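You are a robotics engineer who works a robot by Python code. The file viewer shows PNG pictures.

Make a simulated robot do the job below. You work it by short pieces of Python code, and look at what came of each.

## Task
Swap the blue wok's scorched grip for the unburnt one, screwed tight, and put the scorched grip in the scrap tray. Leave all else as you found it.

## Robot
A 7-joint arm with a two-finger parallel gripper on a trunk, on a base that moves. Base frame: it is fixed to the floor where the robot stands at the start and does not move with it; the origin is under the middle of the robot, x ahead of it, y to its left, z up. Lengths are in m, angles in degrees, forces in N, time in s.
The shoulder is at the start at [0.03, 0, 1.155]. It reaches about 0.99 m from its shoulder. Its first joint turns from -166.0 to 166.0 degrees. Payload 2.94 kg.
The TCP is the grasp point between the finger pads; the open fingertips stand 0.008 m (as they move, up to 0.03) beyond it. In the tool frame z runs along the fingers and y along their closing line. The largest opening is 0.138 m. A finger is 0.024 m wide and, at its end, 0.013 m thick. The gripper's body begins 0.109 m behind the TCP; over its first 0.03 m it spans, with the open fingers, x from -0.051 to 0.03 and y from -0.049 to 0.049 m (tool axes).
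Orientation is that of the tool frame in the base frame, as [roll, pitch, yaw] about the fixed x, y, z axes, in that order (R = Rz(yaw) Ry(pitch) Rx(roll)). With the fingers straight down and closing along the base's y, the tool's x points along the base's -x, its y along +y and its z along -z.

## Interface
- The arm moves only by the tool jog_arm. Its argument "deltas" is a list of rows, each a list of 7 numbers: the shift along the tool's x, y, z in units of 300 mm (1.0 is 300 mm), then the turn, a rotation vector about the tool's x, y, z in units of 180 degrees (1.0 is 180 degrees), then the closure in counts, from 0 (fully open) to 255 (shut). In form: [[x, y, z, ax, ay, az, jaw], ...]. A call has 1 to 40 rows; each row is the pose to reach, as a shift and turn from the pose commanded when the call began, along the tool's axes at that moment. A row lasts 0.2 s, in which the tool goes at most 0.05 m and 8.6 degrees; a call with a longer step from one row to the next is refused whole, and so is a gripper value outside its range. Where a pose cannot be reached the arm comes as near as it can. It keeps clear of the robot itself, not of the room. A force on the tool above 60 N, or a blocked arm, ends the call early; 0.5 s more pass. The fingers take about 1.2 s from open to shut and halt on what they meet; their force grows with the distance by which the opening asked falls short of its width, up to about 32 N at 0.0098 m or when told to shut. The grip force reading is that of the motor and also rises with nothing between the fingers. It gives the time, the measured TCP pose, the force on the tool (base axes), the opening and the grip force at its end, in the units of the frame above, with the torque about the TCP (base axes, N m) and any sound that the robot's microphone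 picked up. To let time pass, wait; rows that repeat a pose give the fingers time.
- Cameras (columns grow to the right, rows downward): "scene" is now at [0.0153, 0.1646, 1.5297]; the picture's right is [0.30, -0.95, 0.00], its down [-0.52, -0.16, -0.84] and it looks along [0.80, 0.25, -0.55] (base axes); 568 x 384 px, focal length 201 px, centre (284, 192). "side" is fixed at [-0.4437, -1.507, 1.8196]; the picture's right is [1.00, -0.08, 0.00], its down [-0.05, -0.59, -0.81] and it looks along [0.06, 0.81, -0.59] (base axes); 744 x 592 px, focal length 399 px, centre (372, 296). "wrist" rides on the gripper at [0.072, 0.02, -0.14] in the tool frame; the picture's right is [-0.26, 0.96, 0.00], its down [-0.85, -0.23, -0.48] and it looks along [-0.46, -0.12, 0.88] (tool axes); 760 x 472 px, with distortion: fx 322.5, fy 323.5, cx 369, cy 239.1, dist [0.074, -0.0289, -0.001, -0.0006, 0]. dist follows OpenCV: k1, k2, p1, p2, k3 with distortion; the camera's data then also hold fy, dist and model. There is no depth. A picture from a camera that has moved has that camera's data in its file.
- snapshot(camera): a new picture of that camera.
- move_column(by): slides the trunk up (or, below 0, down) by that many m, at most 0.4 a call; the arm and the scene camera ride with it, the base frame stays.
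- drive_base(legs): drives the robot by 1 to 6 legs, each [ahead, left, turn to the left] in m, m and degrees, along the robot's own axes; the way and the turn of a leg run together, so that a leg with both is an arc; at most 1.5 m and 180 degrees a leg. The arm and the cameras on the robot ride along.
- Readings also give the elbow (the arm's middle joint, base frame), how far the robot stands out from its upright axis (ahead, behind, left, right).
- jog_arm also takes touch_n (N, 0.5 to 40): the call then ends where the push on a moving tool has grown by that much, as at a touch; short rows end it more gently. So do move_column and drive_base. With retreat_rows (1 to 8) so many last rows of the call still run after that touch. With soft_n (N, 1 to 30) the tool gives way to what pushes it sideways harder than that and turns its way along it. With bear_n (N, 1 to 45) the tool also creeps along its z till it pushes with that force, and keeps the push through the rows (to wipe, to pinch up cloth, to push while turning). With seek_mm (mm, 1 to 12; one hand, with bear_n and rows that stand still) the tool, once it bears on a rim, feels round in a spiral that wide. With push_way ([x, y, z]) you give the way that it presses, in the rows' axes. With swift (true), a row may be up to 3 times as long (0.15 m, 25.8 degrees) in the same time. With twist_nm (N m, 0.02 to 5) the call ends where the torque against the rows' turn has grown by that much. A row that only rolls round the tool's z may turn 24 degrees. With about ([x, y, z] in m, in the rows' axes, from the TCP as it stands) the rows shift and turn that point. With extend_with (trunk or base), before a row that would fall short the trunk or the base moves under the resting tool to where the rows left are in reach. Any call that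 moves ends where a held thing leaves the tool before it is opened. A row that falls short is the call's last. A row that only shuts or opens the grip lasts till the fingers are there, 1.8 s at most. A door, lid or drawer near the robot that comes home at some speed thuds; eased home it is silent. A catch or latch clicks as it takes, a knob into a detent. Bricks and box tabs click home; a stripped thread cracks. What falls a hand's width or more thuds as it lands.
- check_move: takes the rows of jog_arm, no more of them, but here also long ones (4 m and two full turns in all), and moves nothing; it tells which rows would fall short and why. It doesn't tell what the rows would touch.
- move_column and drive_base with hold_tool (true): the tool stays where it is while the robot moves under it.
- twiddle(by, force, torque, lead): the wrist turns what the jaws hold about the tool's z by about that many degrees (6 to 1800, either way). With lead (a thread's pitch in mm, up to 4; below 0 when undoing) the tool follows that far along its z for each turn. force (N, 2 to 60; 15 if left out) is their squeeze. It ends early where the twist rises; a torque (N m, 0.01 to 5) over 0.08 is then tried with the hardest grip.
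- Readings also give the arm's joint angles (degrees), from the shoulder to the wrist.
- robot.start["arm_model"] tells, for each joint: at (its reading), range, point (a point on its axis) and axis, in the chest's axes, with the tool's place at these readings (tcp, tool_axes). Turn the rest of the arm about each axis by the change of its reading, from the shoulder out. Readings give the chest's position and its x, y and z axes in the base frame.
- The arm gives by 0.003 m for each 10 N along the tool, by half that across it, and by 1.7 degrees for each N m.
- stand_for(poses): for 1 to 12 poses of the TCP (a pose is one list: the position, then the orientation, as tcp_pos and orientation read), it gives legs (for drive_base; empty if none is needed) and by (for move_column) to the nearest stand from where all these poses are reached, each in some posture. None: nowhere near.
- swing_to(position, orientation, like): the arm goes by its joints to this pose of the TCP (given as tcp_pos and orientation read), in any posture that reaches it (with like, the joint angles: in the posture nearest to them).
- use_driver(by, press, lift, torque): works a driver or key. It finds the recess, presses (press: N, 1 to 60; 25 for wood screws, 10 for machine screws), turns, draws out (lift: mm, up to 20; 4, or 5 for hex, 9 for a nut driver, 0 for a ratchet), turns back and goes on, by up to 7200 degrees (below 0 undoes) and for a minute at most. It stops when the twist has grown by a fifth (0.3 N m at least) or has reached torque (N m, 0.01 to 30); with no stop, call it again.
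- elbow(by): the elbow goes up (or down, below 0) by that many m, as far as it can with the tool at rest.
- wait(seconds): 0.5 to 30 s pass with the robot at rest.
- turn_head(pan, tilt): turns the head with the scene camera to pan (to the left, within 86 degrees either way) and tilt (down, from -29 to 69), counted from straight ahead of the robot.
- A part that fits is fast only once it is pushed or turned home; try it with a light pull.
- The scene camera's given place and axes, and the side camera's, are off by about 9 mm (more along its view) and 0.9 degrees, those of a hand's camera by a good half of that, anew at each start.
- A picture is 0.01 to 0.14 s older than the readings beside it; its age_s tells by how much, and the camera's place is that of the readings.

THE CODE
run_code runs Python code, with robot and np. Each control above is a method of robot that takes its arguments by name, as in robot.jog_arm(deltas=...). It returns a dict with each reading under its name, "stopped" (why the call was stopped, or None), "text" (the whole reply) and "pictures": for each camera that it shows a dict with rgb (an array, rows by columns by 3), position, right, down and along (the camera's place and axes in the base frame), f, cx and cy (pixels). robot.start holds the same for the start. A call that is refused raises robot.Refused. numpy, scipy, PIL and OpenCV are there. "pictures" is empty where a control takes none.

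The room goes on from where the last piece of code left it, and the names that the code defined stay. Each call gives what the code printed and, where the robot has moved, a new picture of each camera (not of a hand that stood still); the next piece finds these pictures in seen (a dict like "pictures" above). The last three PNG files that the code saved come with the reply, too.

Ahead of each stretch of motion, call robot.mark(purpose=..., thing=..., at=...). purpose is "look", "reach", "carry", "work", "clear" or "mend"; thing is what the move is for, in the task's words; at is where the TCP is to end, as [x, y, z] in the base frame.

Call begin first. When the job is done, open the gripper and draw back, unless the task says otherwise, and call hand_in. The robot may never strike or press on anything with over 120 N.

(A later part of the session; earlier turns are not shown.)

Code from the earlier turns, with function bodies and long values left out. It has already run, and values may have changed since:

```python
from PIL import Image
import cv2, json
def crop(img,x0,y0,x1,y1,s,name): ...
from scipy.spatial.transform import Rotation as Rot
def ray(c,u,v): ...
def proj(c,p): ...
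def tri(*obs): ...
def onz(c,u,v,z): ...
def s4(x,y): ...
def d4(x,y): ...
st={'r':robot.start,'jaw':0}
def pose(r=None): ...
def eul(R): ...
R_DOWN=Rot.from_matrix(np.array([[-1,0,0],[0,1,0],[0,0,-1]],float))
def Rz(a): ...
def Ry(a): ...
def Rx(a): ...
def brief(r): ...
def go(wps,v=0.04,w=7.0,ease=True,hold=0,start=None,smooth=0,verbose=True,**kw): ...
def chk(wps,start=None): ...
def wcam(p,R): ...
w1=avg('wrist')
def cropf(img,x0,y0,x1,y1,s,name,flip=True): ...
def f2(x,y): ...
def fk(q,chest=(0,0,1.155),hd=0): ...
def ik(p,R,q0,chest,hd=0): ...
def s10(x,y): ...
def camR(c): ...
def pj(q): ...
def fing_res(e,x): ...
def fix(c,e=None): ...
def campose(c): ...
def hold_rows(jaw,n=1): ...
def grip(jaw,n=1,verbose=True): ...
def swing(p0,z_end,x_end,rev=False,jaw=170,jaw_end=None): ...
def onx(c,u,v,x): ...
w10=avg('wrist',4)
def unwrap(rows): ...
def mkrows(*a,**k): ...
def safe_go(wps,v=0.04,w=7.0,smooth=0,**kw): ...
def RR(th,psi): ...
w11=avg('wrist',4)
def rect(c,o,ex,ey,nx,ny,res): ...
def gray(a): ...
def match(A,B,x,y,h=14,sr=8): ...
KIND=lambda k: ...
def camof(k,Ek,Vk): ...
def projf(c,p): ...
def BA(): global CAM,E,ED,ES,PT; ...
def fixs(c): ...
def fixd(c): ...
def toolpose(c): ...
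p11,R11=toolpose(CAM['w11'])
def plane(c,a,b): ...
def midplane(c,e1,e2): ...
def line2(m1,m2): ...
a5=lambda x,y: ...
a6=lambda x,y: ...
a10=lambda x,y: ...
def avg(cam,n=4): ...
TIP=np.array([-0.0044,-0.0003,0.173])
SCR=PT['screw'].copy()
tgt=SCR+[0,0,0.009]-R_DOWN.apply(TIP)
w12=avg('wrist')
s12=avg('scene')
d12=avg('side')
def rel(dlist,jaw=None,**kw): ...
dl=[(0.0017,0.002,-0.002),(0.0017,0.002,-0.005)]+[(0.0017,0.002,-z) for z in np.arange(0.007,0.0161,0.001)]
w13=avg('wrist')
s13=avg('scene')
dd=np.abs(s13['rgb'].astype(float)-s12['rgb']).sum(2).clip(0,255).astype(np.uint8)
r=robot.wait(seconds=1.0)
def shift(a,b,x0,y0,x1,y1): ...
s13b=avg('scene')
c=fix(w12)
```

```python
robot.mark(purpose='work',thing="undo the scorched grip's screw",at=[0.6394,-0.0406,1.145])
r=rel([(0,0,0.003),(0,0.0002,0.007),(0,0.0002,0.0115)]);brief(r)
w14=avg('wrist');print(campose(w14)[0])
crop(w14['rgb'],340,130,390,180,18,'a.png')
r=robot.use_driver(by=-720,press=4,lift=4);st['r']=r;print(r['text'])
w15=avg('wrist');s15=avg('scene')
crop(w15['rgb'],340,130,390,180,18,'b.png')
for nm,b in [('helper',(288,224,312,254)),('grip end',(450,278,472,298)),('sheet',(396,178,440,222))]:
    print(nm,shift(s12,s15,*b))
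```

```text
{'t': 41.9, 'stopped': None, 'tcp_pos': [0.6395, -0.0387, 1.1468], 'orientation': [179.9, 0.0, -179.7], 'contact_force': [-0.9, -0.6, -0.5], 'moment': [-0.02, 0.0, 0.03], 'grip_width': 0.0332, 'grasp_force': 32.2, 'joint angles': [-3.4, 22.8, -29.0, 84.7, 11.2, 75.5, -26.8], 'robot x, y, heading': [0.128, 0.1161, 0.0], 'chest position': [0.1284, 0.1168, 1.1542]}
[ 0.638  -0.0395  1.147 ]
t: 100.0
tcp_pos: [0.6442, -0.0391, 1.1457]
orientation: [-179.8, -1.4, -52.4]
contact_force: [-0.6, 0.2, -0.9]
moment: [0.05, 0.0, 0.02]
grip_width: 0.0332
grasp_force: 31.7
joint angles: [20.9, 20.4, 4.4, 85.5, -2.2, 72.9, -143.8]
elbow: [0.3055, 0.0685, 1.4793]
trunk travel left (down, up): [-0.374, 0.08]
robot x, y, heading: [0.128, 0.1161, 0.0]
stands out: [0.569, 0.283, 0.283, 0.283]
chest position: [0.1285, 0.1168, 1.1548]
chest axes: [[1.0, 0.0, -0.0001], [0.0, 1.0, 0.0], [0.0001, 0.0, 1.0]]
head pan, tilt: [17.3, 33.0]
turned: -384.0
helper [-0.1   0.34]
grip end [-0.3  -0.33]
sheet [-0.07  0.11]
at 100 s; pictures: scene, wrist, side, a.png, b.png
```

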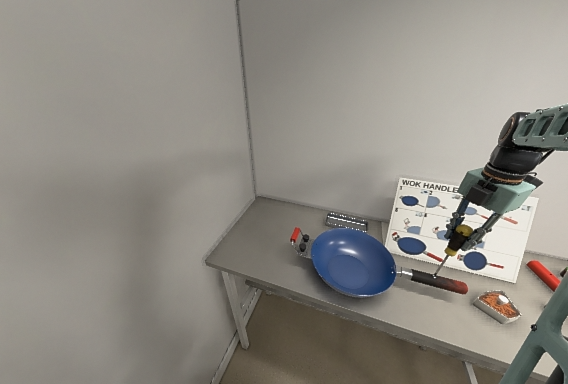

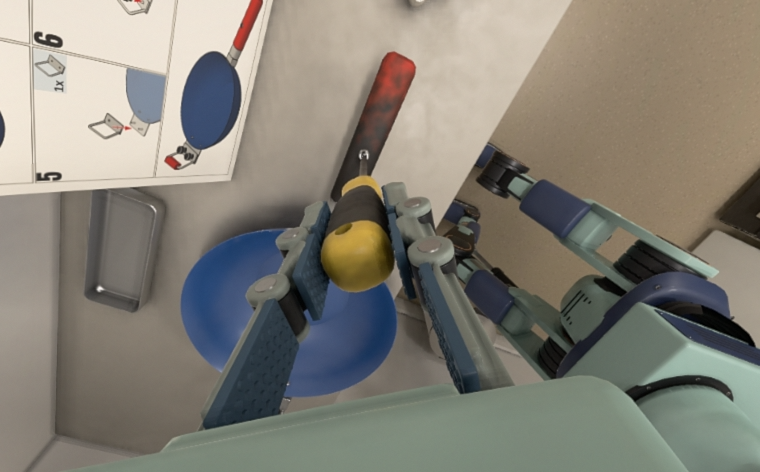

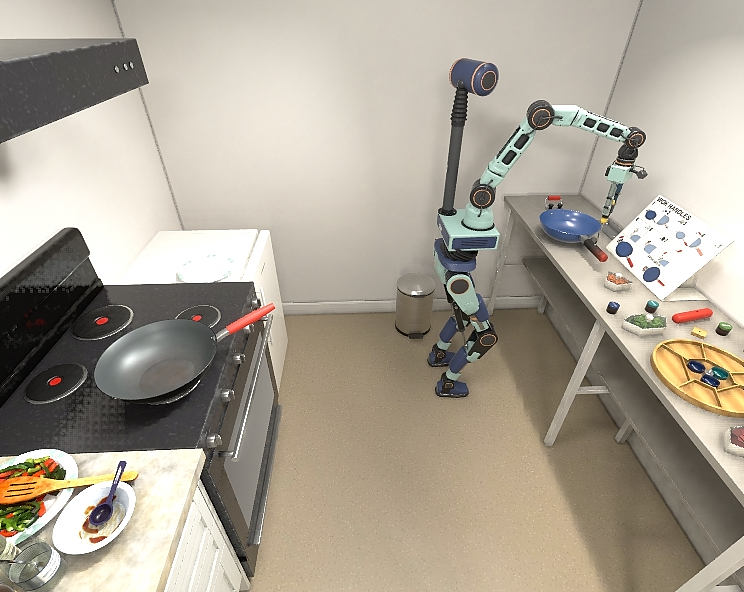

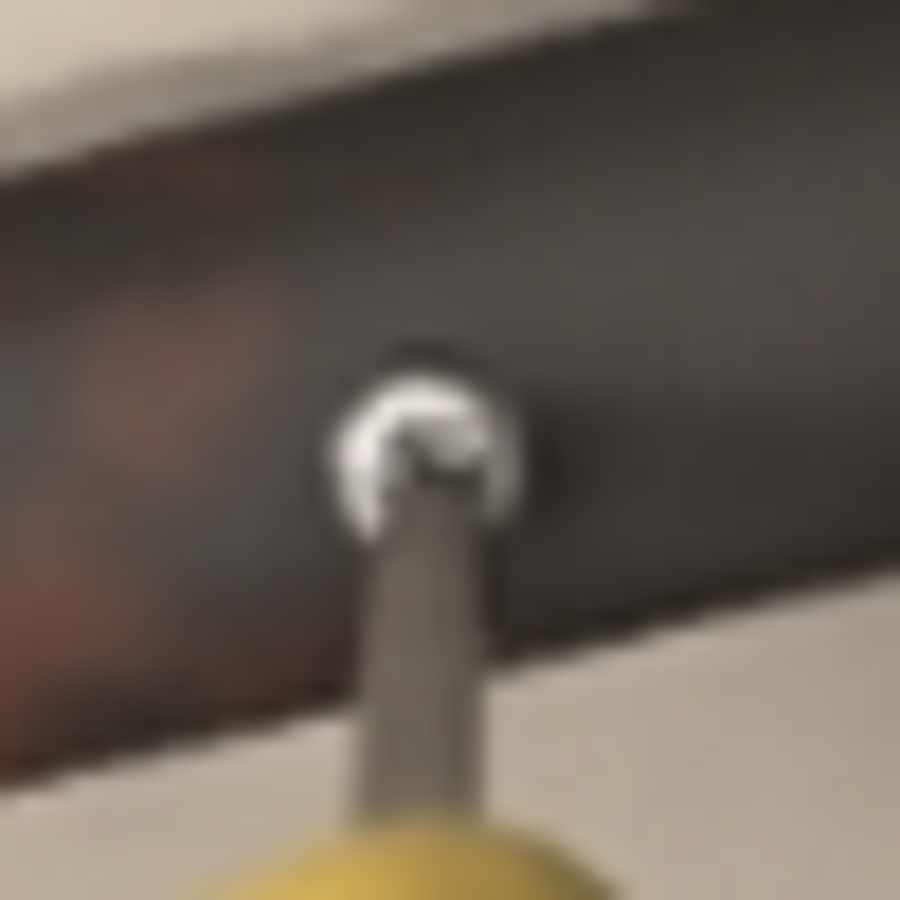

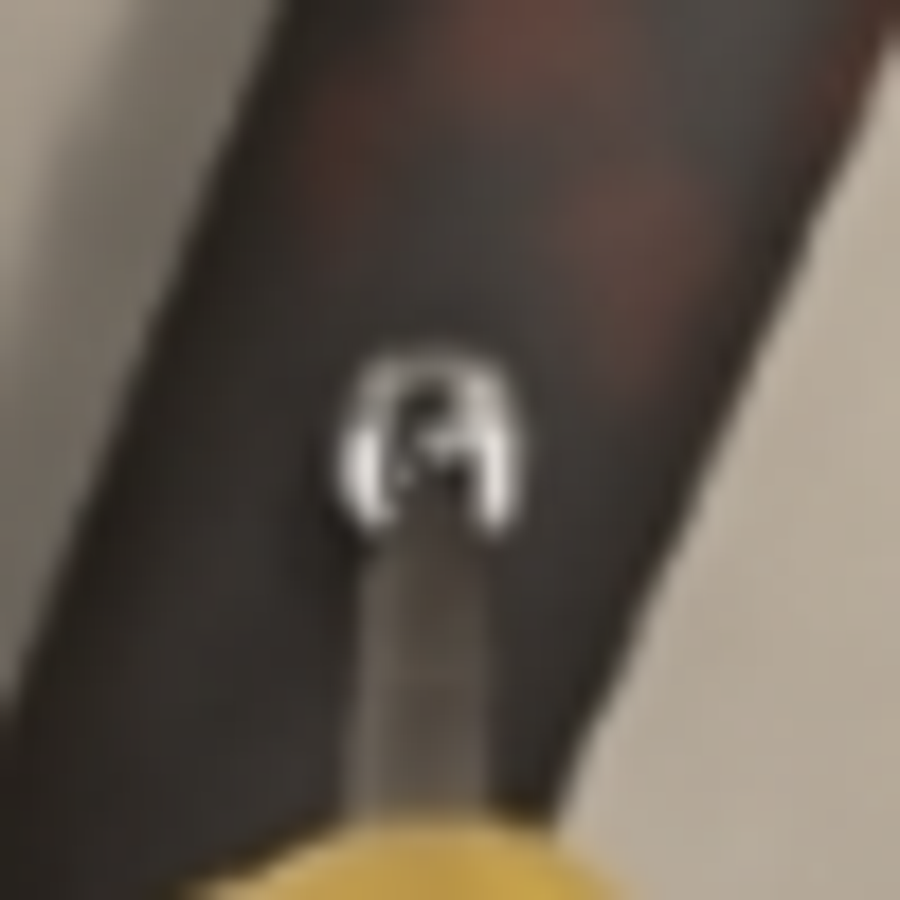

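```python
def top(c,ctr,half=0.008,res=0.00005):
    n=int(2*half/res)
    return rect(c,np.array(ctr)+[half,half,0],np.array([0,-1.,0]),np.array([-1.,0,0]),n,n,res)   # up = +x, left = +y
ims=[]
for c_,uv in ((w1,(420,86.3)),(w11,(362.3,135.8)),(w12,(366.8,155)),(w14,(363.7,155.7)),(w15,(364,154.8))):
    c=fix(c_);ctr=onz(c,*uv,0.9684);print(ctr);ims.append(top(c,ctr))
Image.fromarray(np.hstack(ims)).save('a.png')
print(campose(w15)[0],eul(campose(w15)[1]),campose(w15)[0]+campose(w15)[1].apply(TIP))
crop(s15['rgb'],415,245,465,295,18,'b.png')
```

```text
[ 0.6444 -0.0417  0.9684]
[ 0.6444 -0.0402  0.9684]
[ 0.6431 -0.0404  0.9684]
[ 0.6428 -0.0402  0.9684]
[ 0.6456 -0.0407  0.9684]
[ 0.6444 -0.0409  1.145 ] [-179.6815   -1.5204  -52.4145] [ 0.6455 -0.0403  0.9719]
at 100 s; pictures: a.png, b.png
```

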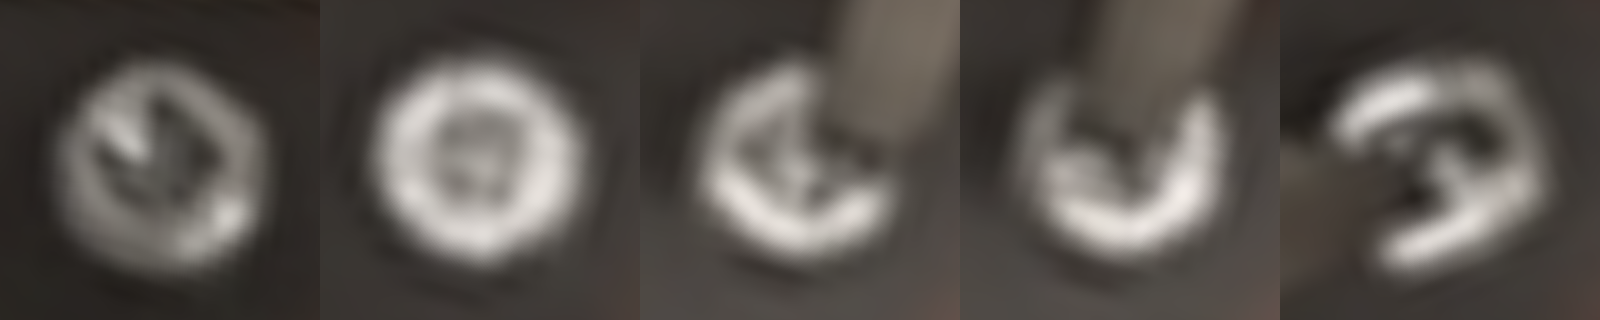

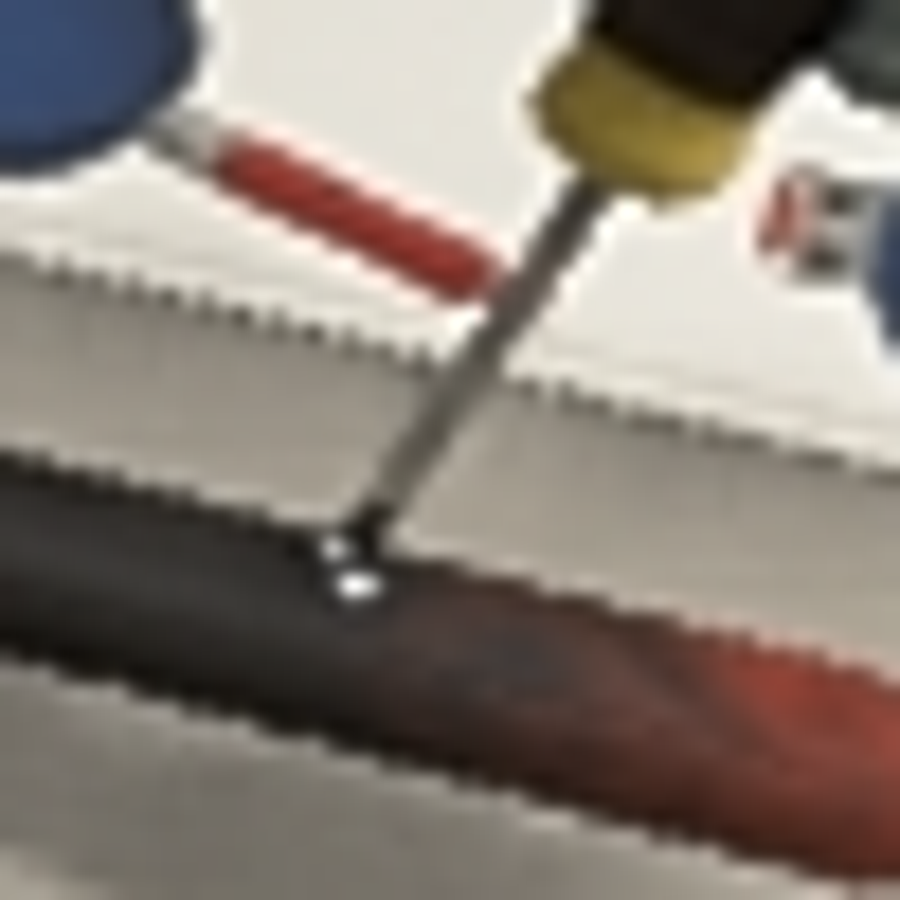

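```python
SH=TIP-np.array([-0.001,0,0]);SH/=np.linalg.norm(SH)
ax=np.cross(SH,[0,0,1]);RT=Rot.from_rotvec(ax/np.linalg.norm(ax)*np.arcsin(np.linalg.norm(ax)))
def RD(psi): return Rz(psi)*R_DOWN*RT
def cur():
    c=robot.snapshot(camera='wrist')['pictures']['wrist'];p,R=campose(c);return 0.7*p+0.3*pose()[0],R
def tiprows(seq,start=None):
    """seq: list of (tip position, Rot) -> rows"""
    p0,R0=start or cur();rows=[]
    for t,R in seq:
        p=np.array(t)-R.apply(TIP)
        rows.append([float(a) for a in np.r_[R0.inv().apply(p-p0)/0.3,(R0.inv()*R).as_rotvec()/np.pi]]+[255.0])
    return unwrap(rows)
def run(rows,**kw):
    r=robot.jog_arm(deltas=rows,**kw);st['r']=r;st['jaw']=rows[-1][6];return r
def aim_err(c,uv,gap):
    """base-frame shift that puts the tip over the head seen at uv, gap below the tip"""
    c=fix(c);p,R=toolpose(c);t=p+R.apply(TIP);h=onz(c,*uv,t[2]-gap);return h-t,t,h
def head_uv(c):
    g=gray(c['rgb'])[143:167,352:377];m=(g>0.45*g.max()+0.3*np.median(g))
    return m
SCR=np.array([0.6455,-0.0404,0.9692])
e=np.array([0.3,0.7]+[1]*12+[0.7,0.3]);e=np.cumsum(e)/e.sum()
seq=[(SCR+[0,0,0.004],RD(127.6-270*a)) for a in e]
rows=tiprows(seq);print(robot.check_move(deltas=rows)['text'])
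r=run(rows,swift=True);brief(r)
w16=avg('wrist');crop(w16['rgb'],340,130,390,180,18,'a.png');p,R=campose(w16);print(p+R.apply(TIP))
```

```text
every row is in reach
{'t': 103.5, 'stopped': None, 'tcp_pos': [0.6457, -0.0392, 1.1466], 'orientation': [-179.8, -1.0, 37.4], 'contact_force': [0.1, 0.4, -0.8], 'moment': [0.0, 0.01, 0.03], 'grip_width': 0.0332, 'grasp_force': 31.2, 'joint angles': [-12.1, 26.2, -42.8, 84.1, 19.1, 76.5, 110.4], 'robot x, y, heading': [0.128, 0.1161, 0.0], 'chest position': [0.1288, 0.1168, 1.1555]}
[ 0.6446 -0.0388  0.9722]
at 103 s; pictures: scene, wrist, side, a.png
```

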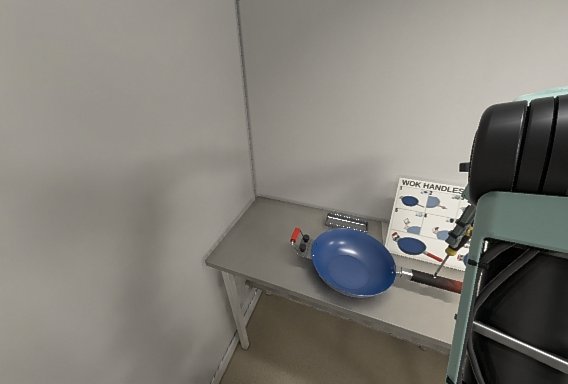

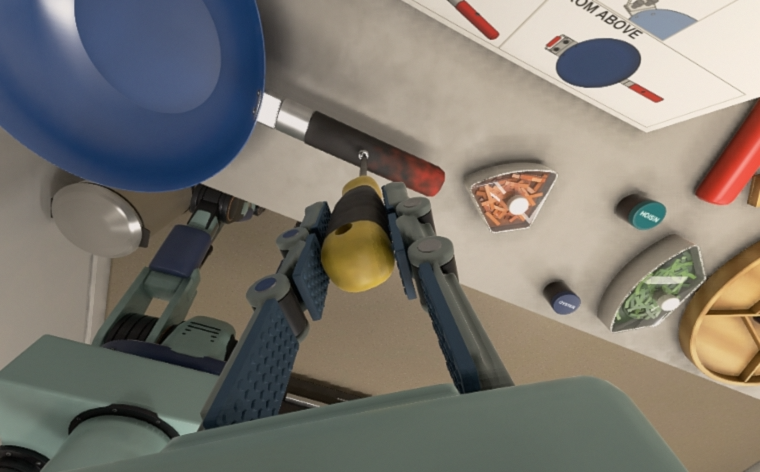

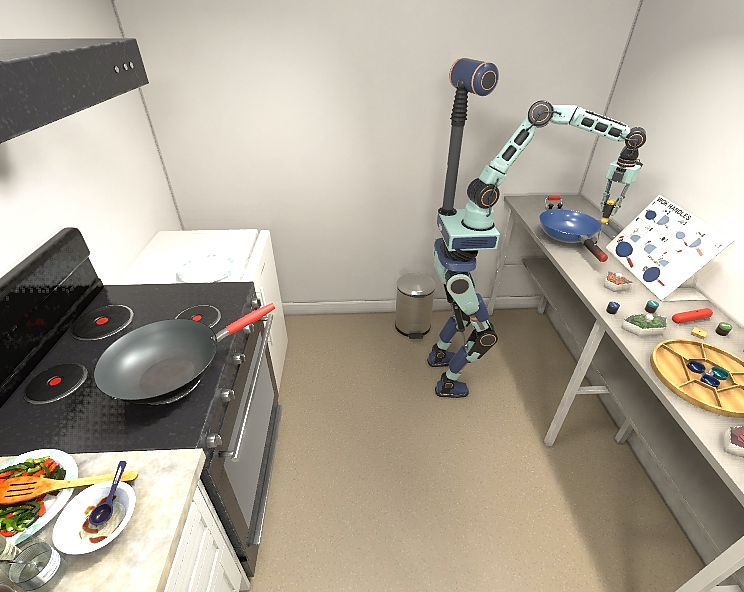

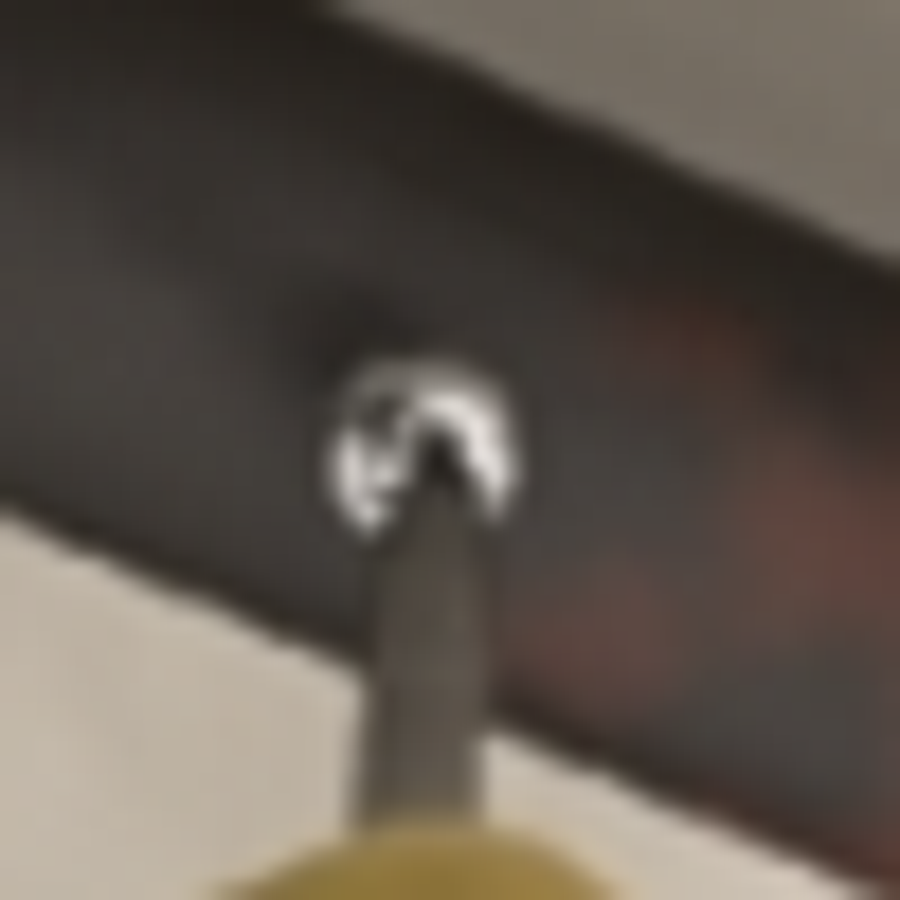

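```python
d,t,h=aim_err(w16,(363.6,155.4),0.003);print(d,t,h)
r=rel([(d[0]*0.7,d[1]*0.7,-0.002),(d[0]*0.7,d[1]*0.7,-0.004),(d[0]*0.7,d[1]*0.7,-0.0055)],touch_n=3);brief(r)
def turn_rows(ang,step=8.4):
    n=int(np.ceil(abs(ang)/step))+1;e=np.ones(n);e[0]=e[-1]=0.5;e=np.cumsum(e)/e.sum();rows=[]
    for a in e:
        Rr=Rot.from_rotvec(SH*np.radians(ang*a))   # + = clockwise from above
        rows.append([float(x) for x in np.r_[(TIP-Rr.apply(TIP))/0.3,SH*ang*a/180]]+[255.0])
    return rows
r=run(turn_rows(-270),bear_n=3.3);print(r['text'])
w17=avg('wrist');s17=avg('scene');crop(w17['rgb'],340,130,390,180,18,'a.png');p,R=campose(w17);print(p+R.apply(TIP))
for nm,b in [('helper',(288,224,312,254)),('grip end',(450,278,472,298)),('sheet',(396,178,440,222))]:
    print(nm,shift(s15,s17,*b))
```

```text
[-0.0002  0.0002 -0.003 ] [ 0.6446 -0.0388  0.9722] [ 0.6444 -0.0386  0.9692]
{'t': 104.3, 'stopped': None, 'tcp_pos': [0.6455, -0.0392, 1.1422], 'orientation': [-179.8, -1.0, 37.7], 'contact_force': [0.0, 1.8, -0.8], 'moment': [0.01, 0.04, 0.03], 'grip_width': 0.0332, 'grasp_force': 31.4, 'joint angles': [-12.2, 26.3, -42.7, 84.7, 19.1, 75.9, 110.2], 'robot x, y, heading': [0.128, 0.1161, 0.0], 'chest position': [0.1287, 0.1169, 1.1555]}
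t: 111.6
tcp_pos: [0.6452, -0.0412, 1.14]
orientation: [-179.6, -1.2, -52.3]
contact_force: [0.6, 0.4, 3.8]
moment: [0.0, -0.12, -0.01]
grip_width: 0.0332
grasp_force: 31.5
joint angles: [23.1, 21.0, 7.3, 85.5, -3.3, 72.6, -143.0]
elbow: [0.3097, 0.0586, 1.4803]
joints allow a turn about the tool's z of: [360.0, -30.0]
trunk travel left (down, up): [-0.375, 0.079]
robot x, y, heading: [0.128, 0.1161, 0.0]
stands out: [0.57, 0.283, 0.283, 0.283]
chest position: [0.1285, 0.1168, 1.1555]
chest axes: [[1.0, 0.0001, 0.0002], [-0.0001, 1.0, 0.0001], [-0.0002, -0.0001, 1.0]]
head pan, tilt: [17.3, 33.0]
[ 0.646  -0.038   0.9692]
helper [-0.    0.23]
grip end [-0.25 -0.09]
sheet [-0.1   0.22]
at 112 s; pictures: scene, wrist, side, a.png
```

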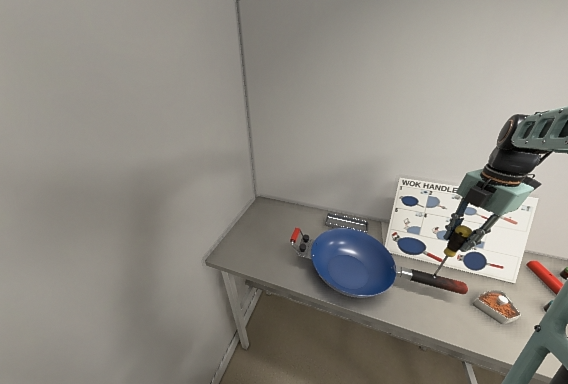

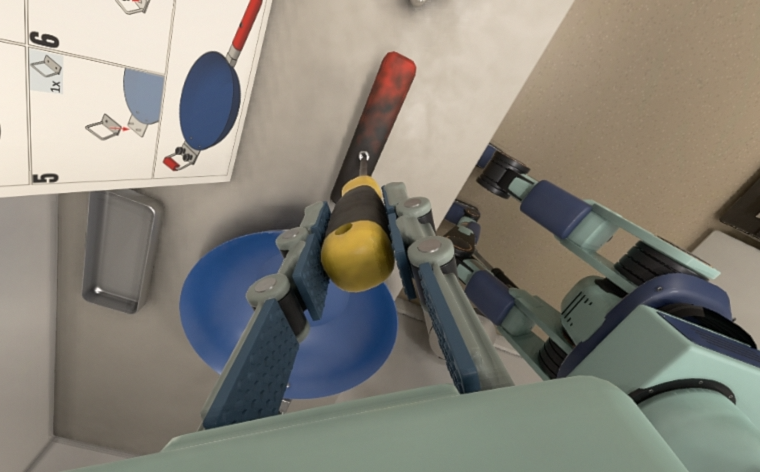

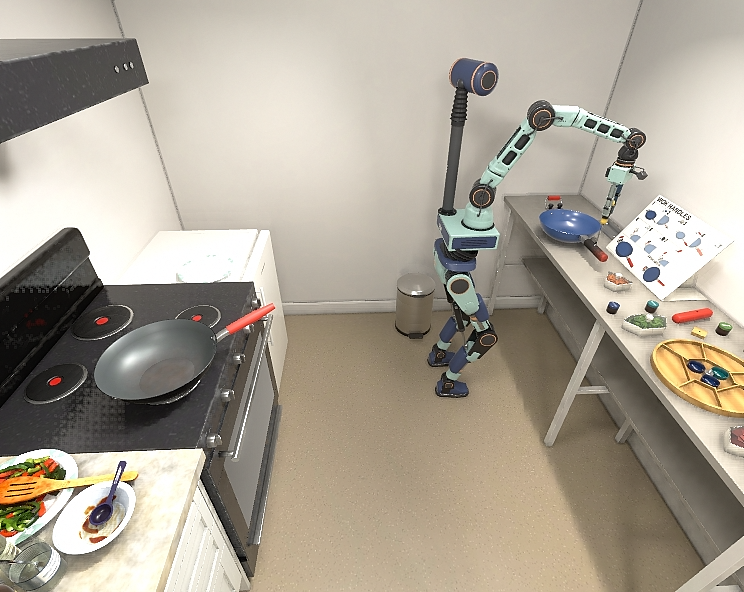

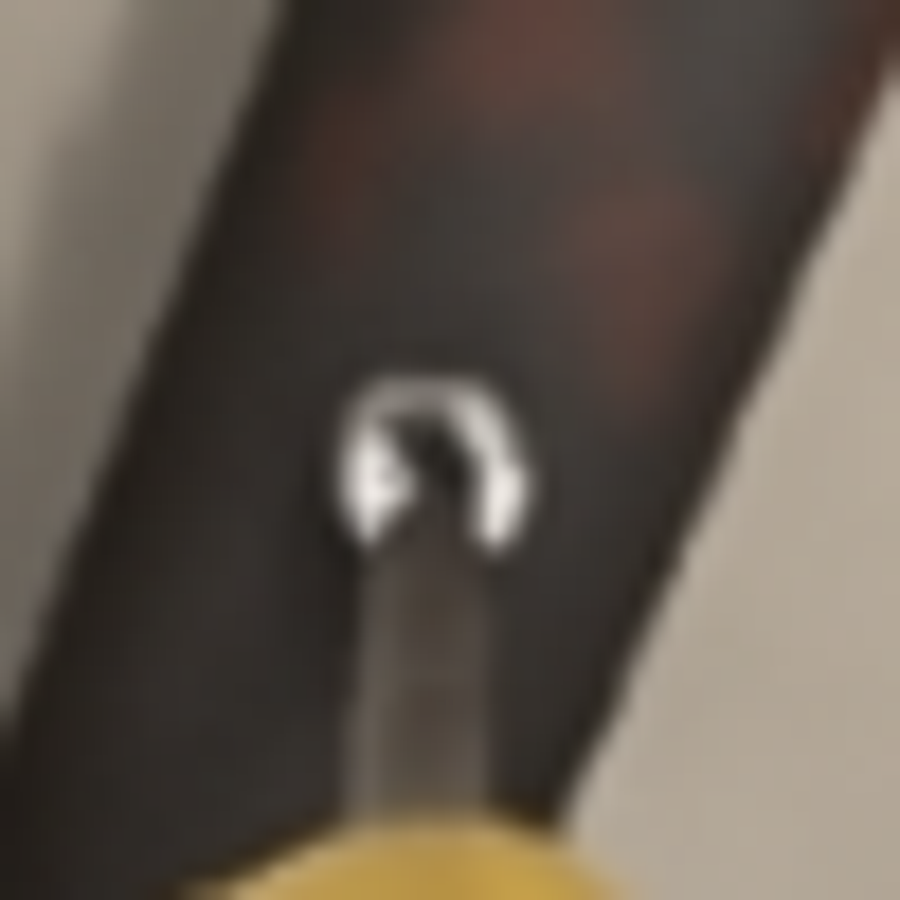

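```python
SCR=np.array([0.6452,-0.0395,0.9698])
robot.mark(purpose='carry',thing='the screwdriver, to the bench edge',at=[0.5253,0.5205,0.897])
p,R=cur()
wps=[(p+[0,0,0.04],R,255),((0.655,0.02,1.23),RR(0,128),255),((0.67,0.18,1.25),RR(8,135),255),((0.67,0.42,1.21),RR(30,152),255),((0.61,0.53,1.09),RR(60,172),255),((0.535,0.521,0.96),RR(85,180),255),((0.5253,0.5205,0.912),RR(87.2,180),255)]
r=safe_go(wps,0.04,7,smooth=1.2)
r=go([((0.5253,0.5205,0.8945),RR(87.2,180),255)],v=0.004,ease=False,start=cur(),touch_n=2)
w18=avg('wrist')
Image.fromarray(np.hstack([w10['rgb'][130:330,280:450],w18['rgb'][130:330,280:450]])).resize((1360,800),Image.BICUBIC).save('a.png')
```

```text
26 every row is in reach
t: 117.2
tcp_pos: [0.5245, 0.524, 0.9139]
orientation: [175.7, -86.2, 4.2]
contact_force: [1.2, -0.1, -1.5]
moment: [-0.03, 0.06, -0.02]
grip_width: 0.0332
grasp_force: 31.7
joint angles: [-71.3, 65.7, 6.2, 107.5, -106.0, 89.8, -8.5]
elbow: [0.2653, 0.4405, 1.2736]
joints allow a turn about the tool's z of: [190.0, -160.0]
trunk travel left (down, up): [-0.375, 0.079]
robot x, y, heading: [0.128, 0.1161, 0.0]
stands out: [0.426, 0.283, 0.455, 0.283]
chest position: [0.1288, 0.117, 1.1555]
chest axes: [[1.0, 0.0, -0.0001], [0.0, 1.0, -0.0001], [0.0001, 0.0001, 1.0]]
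head pan, tilt: [17.3, 33.0]
t: 118.9
tcp_pos: [0.526, 0.5174, 0.8986]
orientation: [-180.0, -87.1, -0.1]
contact_force: [-0.1, -0.5, -1.3]
moment: [-0.01, 0.05, -0.03]
grip_width: 0.0332
grasp_force: 32.1
joint angles: [-71.6, 68.3, 5.5, 106.8, -106.5, 90.6, -6.2]
elbow: [0.2655, 0.4466, 1.2551]
joints allow a turn about the tool's z of: [190.0, -160.0]
trunk travel left (down, up): [-0.375, 0.078]
robot x, y, heading: [0.128, 0.1161, 0.0]
stands out: [0.427, 0.283, 0.448, 0.283]
chest position: [0.1288, 0.117, 1.1554]
chest axes: [[1.0, 0.0, -0.0001], [0.0, 1.0, -0.0001], [0.0001, 0.0001, 1.0]]
head pan, tilt: [17.3, 33.0]
stopped in row 5: the force on the tool changed by as much as was asked; the commanded pose now lies on the row's line, as far along as the tool got
at 119 s; pictures: scene, wrist, side, a.png
```

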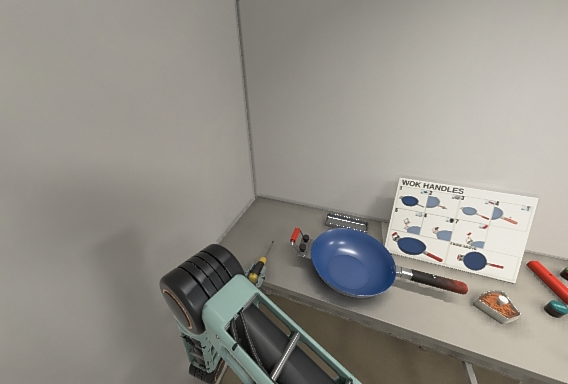

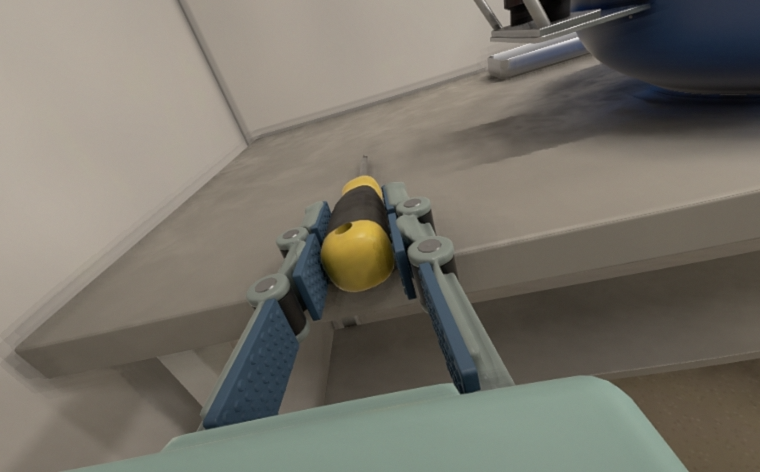

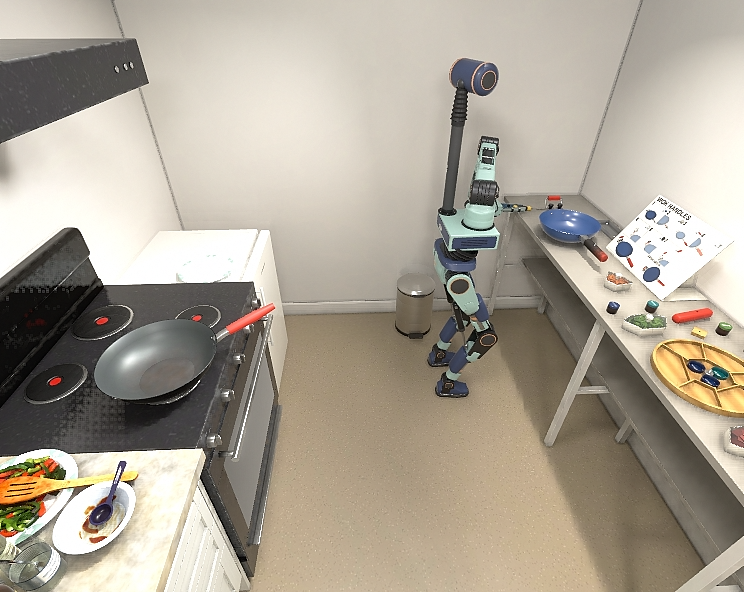

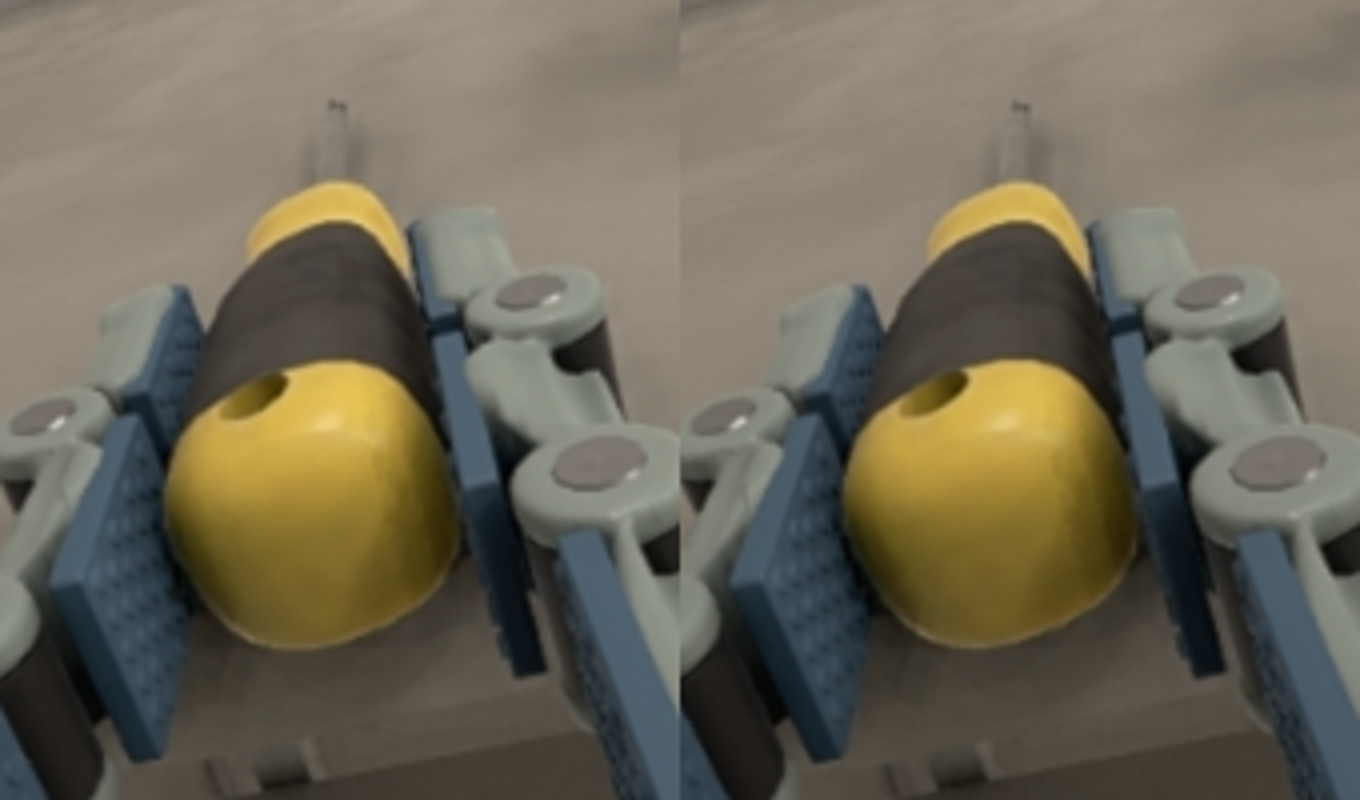

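```python
robot.mark(purpose='clear',thing='the screwdriver',at=[0.53,0.518,0.96])
r=grip(160);w19=avg('wrist');EDGE2=cur()
robot.mark(purpose='reach',thing="the scorched grip's screw, with the fingers",at=[0.6452,-0.0395,0.997])
wps=[((0.53,0.518,0.96),RR(85,180),160),((0.60,0.52,1.06),RR(52,160),170),((0.66,0.36,1.14),RR(20,105),195),((0.65,0.10,1.10),RR(3,40),210),((0.6452,-0.0395,1.06),RR(0,5),210),((0.6452,-0.0395,1.022),RR(0,0),210)]
r=safe_go(wps,0.04,7.5,smooth=1.2)
w20=avg('wrist');s20=avg('scene');print(campose(w20)[0])
crop(w20['rgb'],290,110,450,270,6,'a.png')
```

```text
{'t': 119.5, 'stopped': None, 'tcp_pos': [0.5248, 0.5176, 0.8995], 'orientation': [-179.8, -87.2, -0.3], 'contact_force': [-0.5, 0.7, -0.5], 'moment': [-0.04, 0.0, 0.0], 'grip_width': 0.0519, 'grasp_force': 0.0, 'joint angles': [-71.6, 68.4, 5.5, 106.6, -106.4, 90.5, -6.3], 'robot x, y, heading': [0.128, 0.1161, 0.0], 'chest position': [0.1287, 0.1169, 1.1555]}
32 every row is in reach
t: 126.4
tcp_pos: [0.6451, -0.04, 1.019]
orientation: [-179.8, -0.2, -180.0]
contact_force: [0.9, -0.3, 0.0]
moment: [0.02, 0.02, -0.02]
grip_width: 0.0239
grasp_force: 0.0
joint angles: [13.1, 28.4, -6.1, 95.1, 3.2, 56.9, -20.2]
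elbow: [0.3539, 0.0658, 1.4546]
joints allow a turn about the tool's z of: [230.0, -200.0]
trunk travel left (down, up): [-0.375, 0.078]
robot x, y, heading: [0.128, 0.1161, 0.0]
stands out: [0.568, 0.283, 0.283, 0.283]
chest position: [0.1288, 0.1168, 1.1555]
chest axes: [[1.0, 0.0, -0.0001], [0.0, 1.0, 0.0001], [0.0001, -0.0001, 1.0]]
head pan, tilt: [17.3, 33.0]
[ 0.6436 -0.0399  1.0197]
at 126 s; pictures: scene, wrist, side, a.png
```

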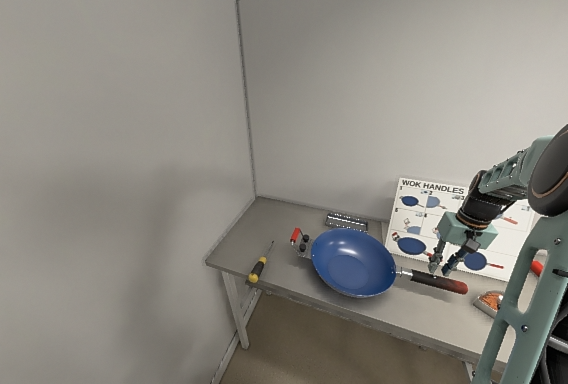

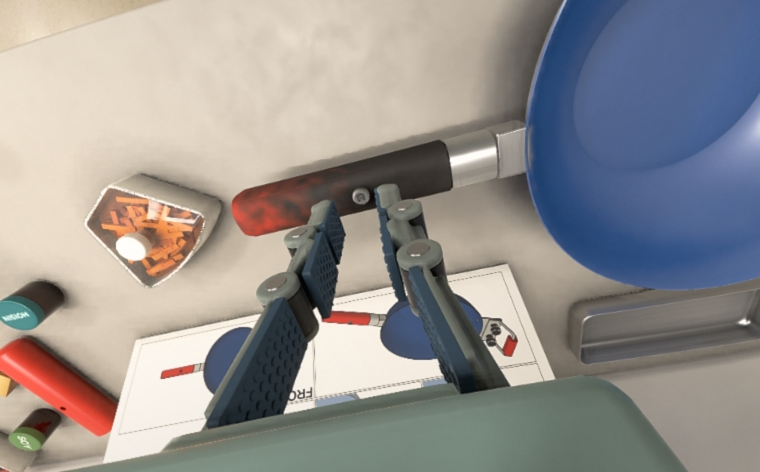

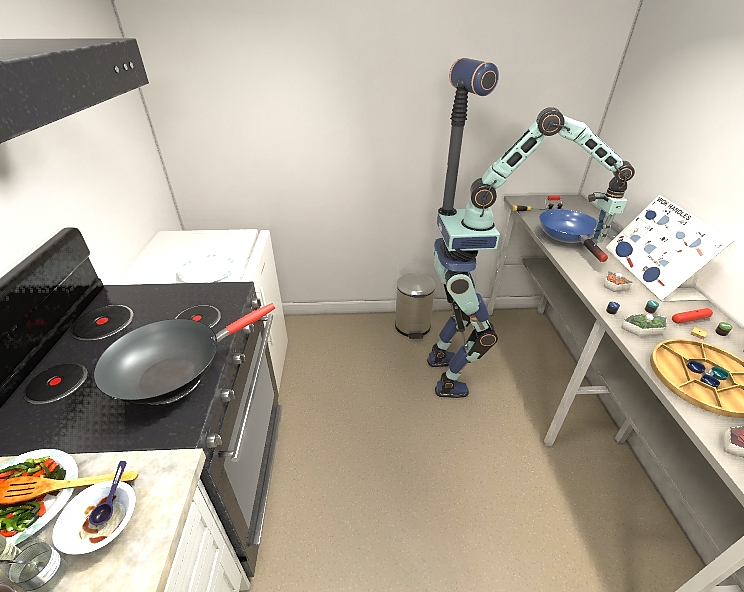

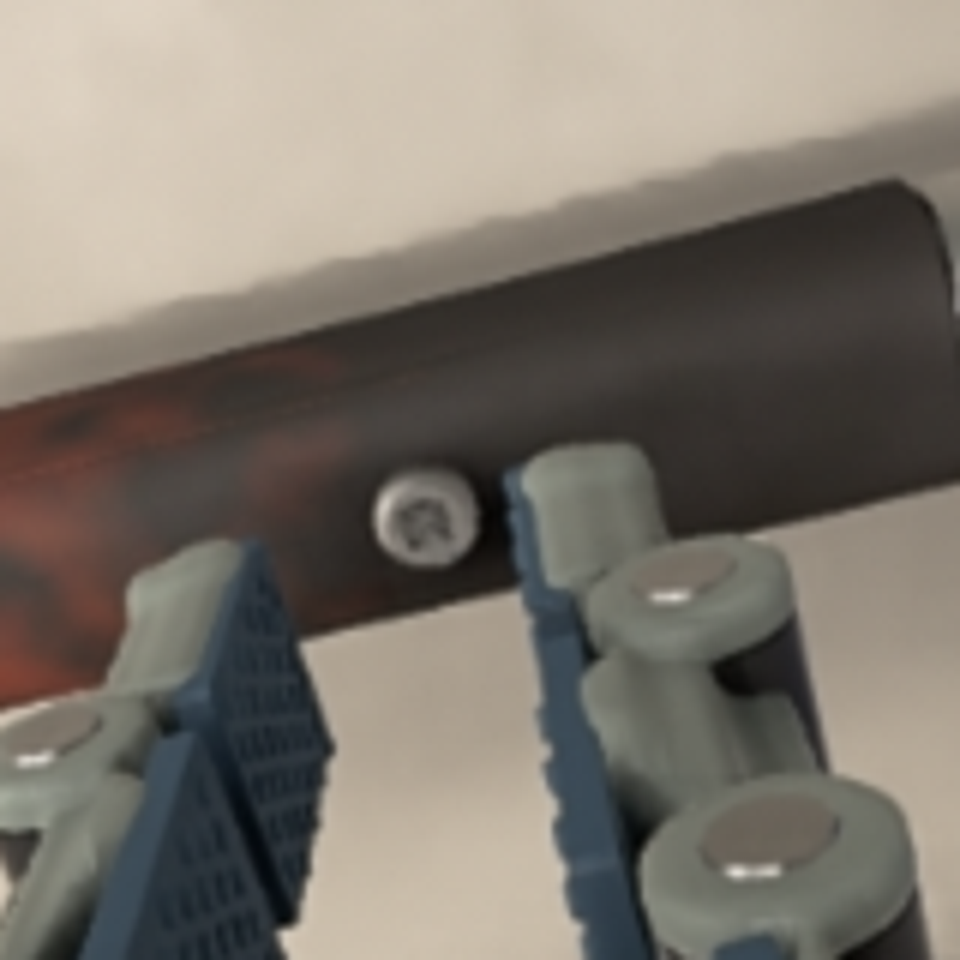

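```python
c=fix(w20);p,R=toolpose(c)
uv=(290+427/6,110+522/6)
h=onz(c,*uv,0.9698);print(h,p,R.inv().apply(h-p))
print(tri((c,*uv),(fix(w17),364.1,156.5),(fix(w16),363.6,155.4),(fix(w15),364,154.8)))
# fingertip depth from the pad corners
o=0.0239/2
for (u,v),y in [((290+255/6,110+543/6),-o),((290+333/6,110+748/6),-o),((290+503/6,110+476/6),o)]:
    oo,dd=ray(c,u,v);oo=R.inv().apply(oo-p);dd=R.inv().apply(dd);print(oo+dd*(y-oo[1])/dd[1])
```

```text
[ 0.6429 -0.0396  0.9698] [ 0.6436 -0.0399  1.0197] [0.0006 0.0004 0.0499]
(array([ 0.6447, -0.0391,  0.9671]), [0.0012, 0.002, 0.0009, 0.0015])
[ 0.0131 -0.0119  0.0218]
[-0.0102 -0.0119  0.0242]
[0.0142 0.012  0.0189]
at 126 s; pictures: none, as the robot has not moved
```

```python
r=rel([(-0.0003,0.0003,-z) for z in (0.006,0.014,0.020,0.022,0.024,0.0255,0.027,0.028,0.029,0.030,0.031)],jaw=220,touch_n=2);print(r['text'])
w21=avg('wrist');s21=avg('scene');print(campose(w21)[0])
crop(w21['rgb'],290,130,450,290,6,'a.png')
for nm,b in [('helper',(288,224,312,254)),('grip end',(455,280,472,298)),('sheet',(396,178,430,200))]:
    print(nm,shift(s20,s21,*b))
```

```text
t: 128.9
tcp_pos: [0.6458, -0.0383, 0.9936]
orientation: [-179.9, 0.4, -180.0]
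contact_force: [1.2, 0.9, 0.4]
moment: [0.01, 0.0, 0.01]
grip_width: 0.0189
grasp_force: 0.1
joint angles: [13.4, 30.0, -5.8, 97.3, 3.7, 52.6, -20.6]
elbow: [0.3657, 0.065, 1.4508]
joints allow a turn about the tool's z of: [230.0, -200.0]
trunk travel left (down, up): [-0.375, 0.078]
robot x, y, heading: [0.128, 0.1161, 0.0]
stands out: [0.566, 0.283, 0.283, 0.283]
chest position: [0.1287, 0.1169, 1.1555]
chest axes: [[1.0, 0.0, 0.0], [0.0, 1.0, 0.0], [0.0, 0.0, 1.0]]
head pan, tilt: [17.3, 33.0]
stopped in row 9: the force on the tool changed by as much as was asked; the commanded pose now lies on the row's line, as far along as the tool got
[ 0.6431 -0.0392  0.9932]
helper [-0.07  0.01]
grip end [-0.06  0.  ]
sheet [-0.06  0.03]
at 129 s; pictures: scene, wrist, side, a.png
```

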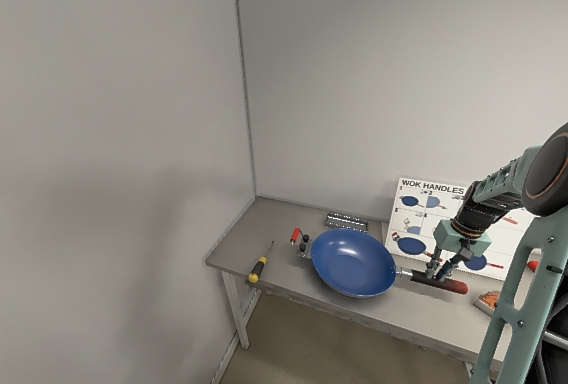

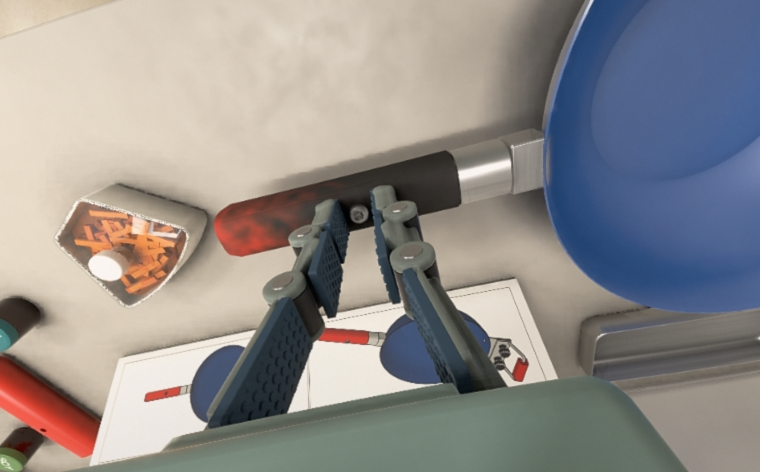

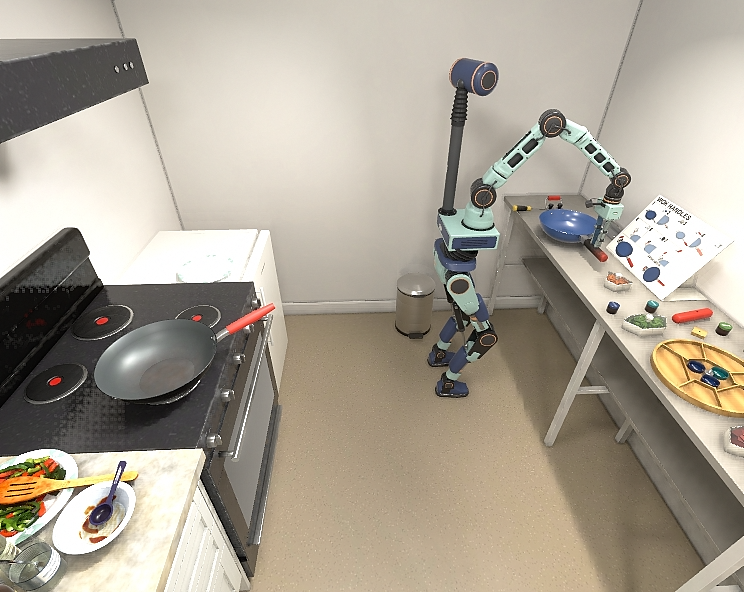

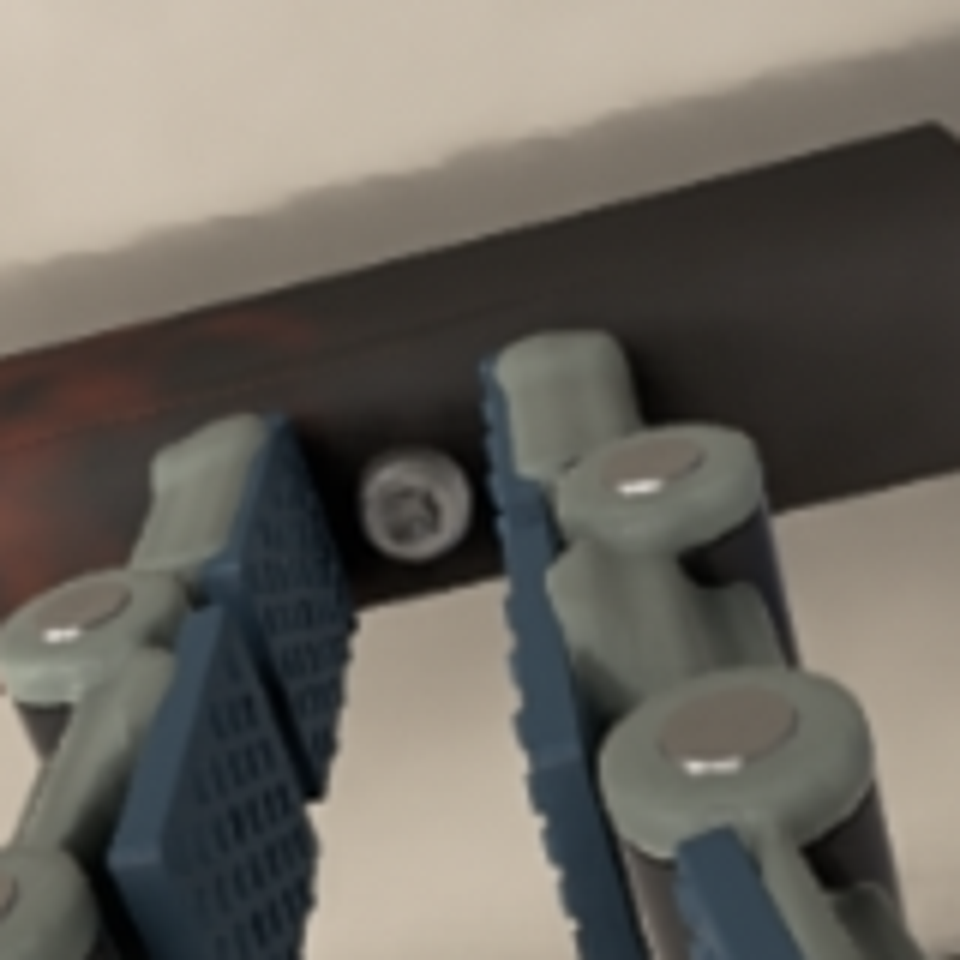

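```python
robot.mark(purpose='work',thing="spin the scorched grip's screw out",at=[0.6435,-0.039,1.0])
r=rel([(0,0,0.0006)]);brief(r)
r=robot.twiddle(by=-1800,force=15,lead=-0.8);st['r']=r;print(r['text'])
w22=avg('wrist');s22=avg('scene');print(campose(w22)[0])
crop(w22['rgb'],290,130,450,290,6,'a.png')
for nm,b in [('helper',(288,224,312,254)),('grip end',(455,280,472,298)),('sheet',(396,178,430,200))]:
    print(nm,shift(s20,s22,*b))
```

```text
{'t': 129.4, 'stopped': None, 'tcp_pos': [0.6443, -0.039, 0.9955], 'orientation': [180.0, 0.4, -180.0], 'contact_force': [0.4, -0.1, 0.7], 'moment': [-0.01, 0.02, -0.01], 'grip_width': 0.0189, 'grasp_force': 0.0, 'joint angles': [13.4, 29.9, -5.8, 97.2, 3.7, 52.7, -20.6], 'robot x, y, heading': [0.128, 0.1161, 0.0], 'chest position': [0.1287, 0.1169, 1.1555]}
t: 172.1
tcp_pos: [0.643, -0.0388, 0.9997]
orientation: [179.4, 0.0, 0.1]
contact_force: [1.3, 0.1, 0.3]
moment: [0.01, -0.01, 0.03]
grip_width: 0.0107
grasp_force: 31.8
joint angles: [55.6, 41.2, 54.5, 96.9, -37.9, 62.1, -169.2]
elbow: [0.322, -0.0751, 1.4144]
trunk travel left (down, up): [-0.375, 0.078]
robot x, y, heading: [0.128, 0.1161, 0.0]
stands out: [0.612, 0.283, 0.283, 0.283]
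chest position: [0.1304, 0.117, 1.1559]
chest axes: [[1.0, 0.0, 0.0], [0.0, 1.0, 0.0], [0.0, 0.0, 1.0]]
head pan, tilt: [17.3, 33.0]
fingers rolled: -720.0
strokes: 5
stopped: it has come off its thread and is still held
[ 0.6439 -0.0389  1.0012]
helper [-0.04  0.14]
grip end [-0.26  0.16]
sheet [-0.14  0.16]
at 172 s; pictures: scene, wrist, side, a.png
```

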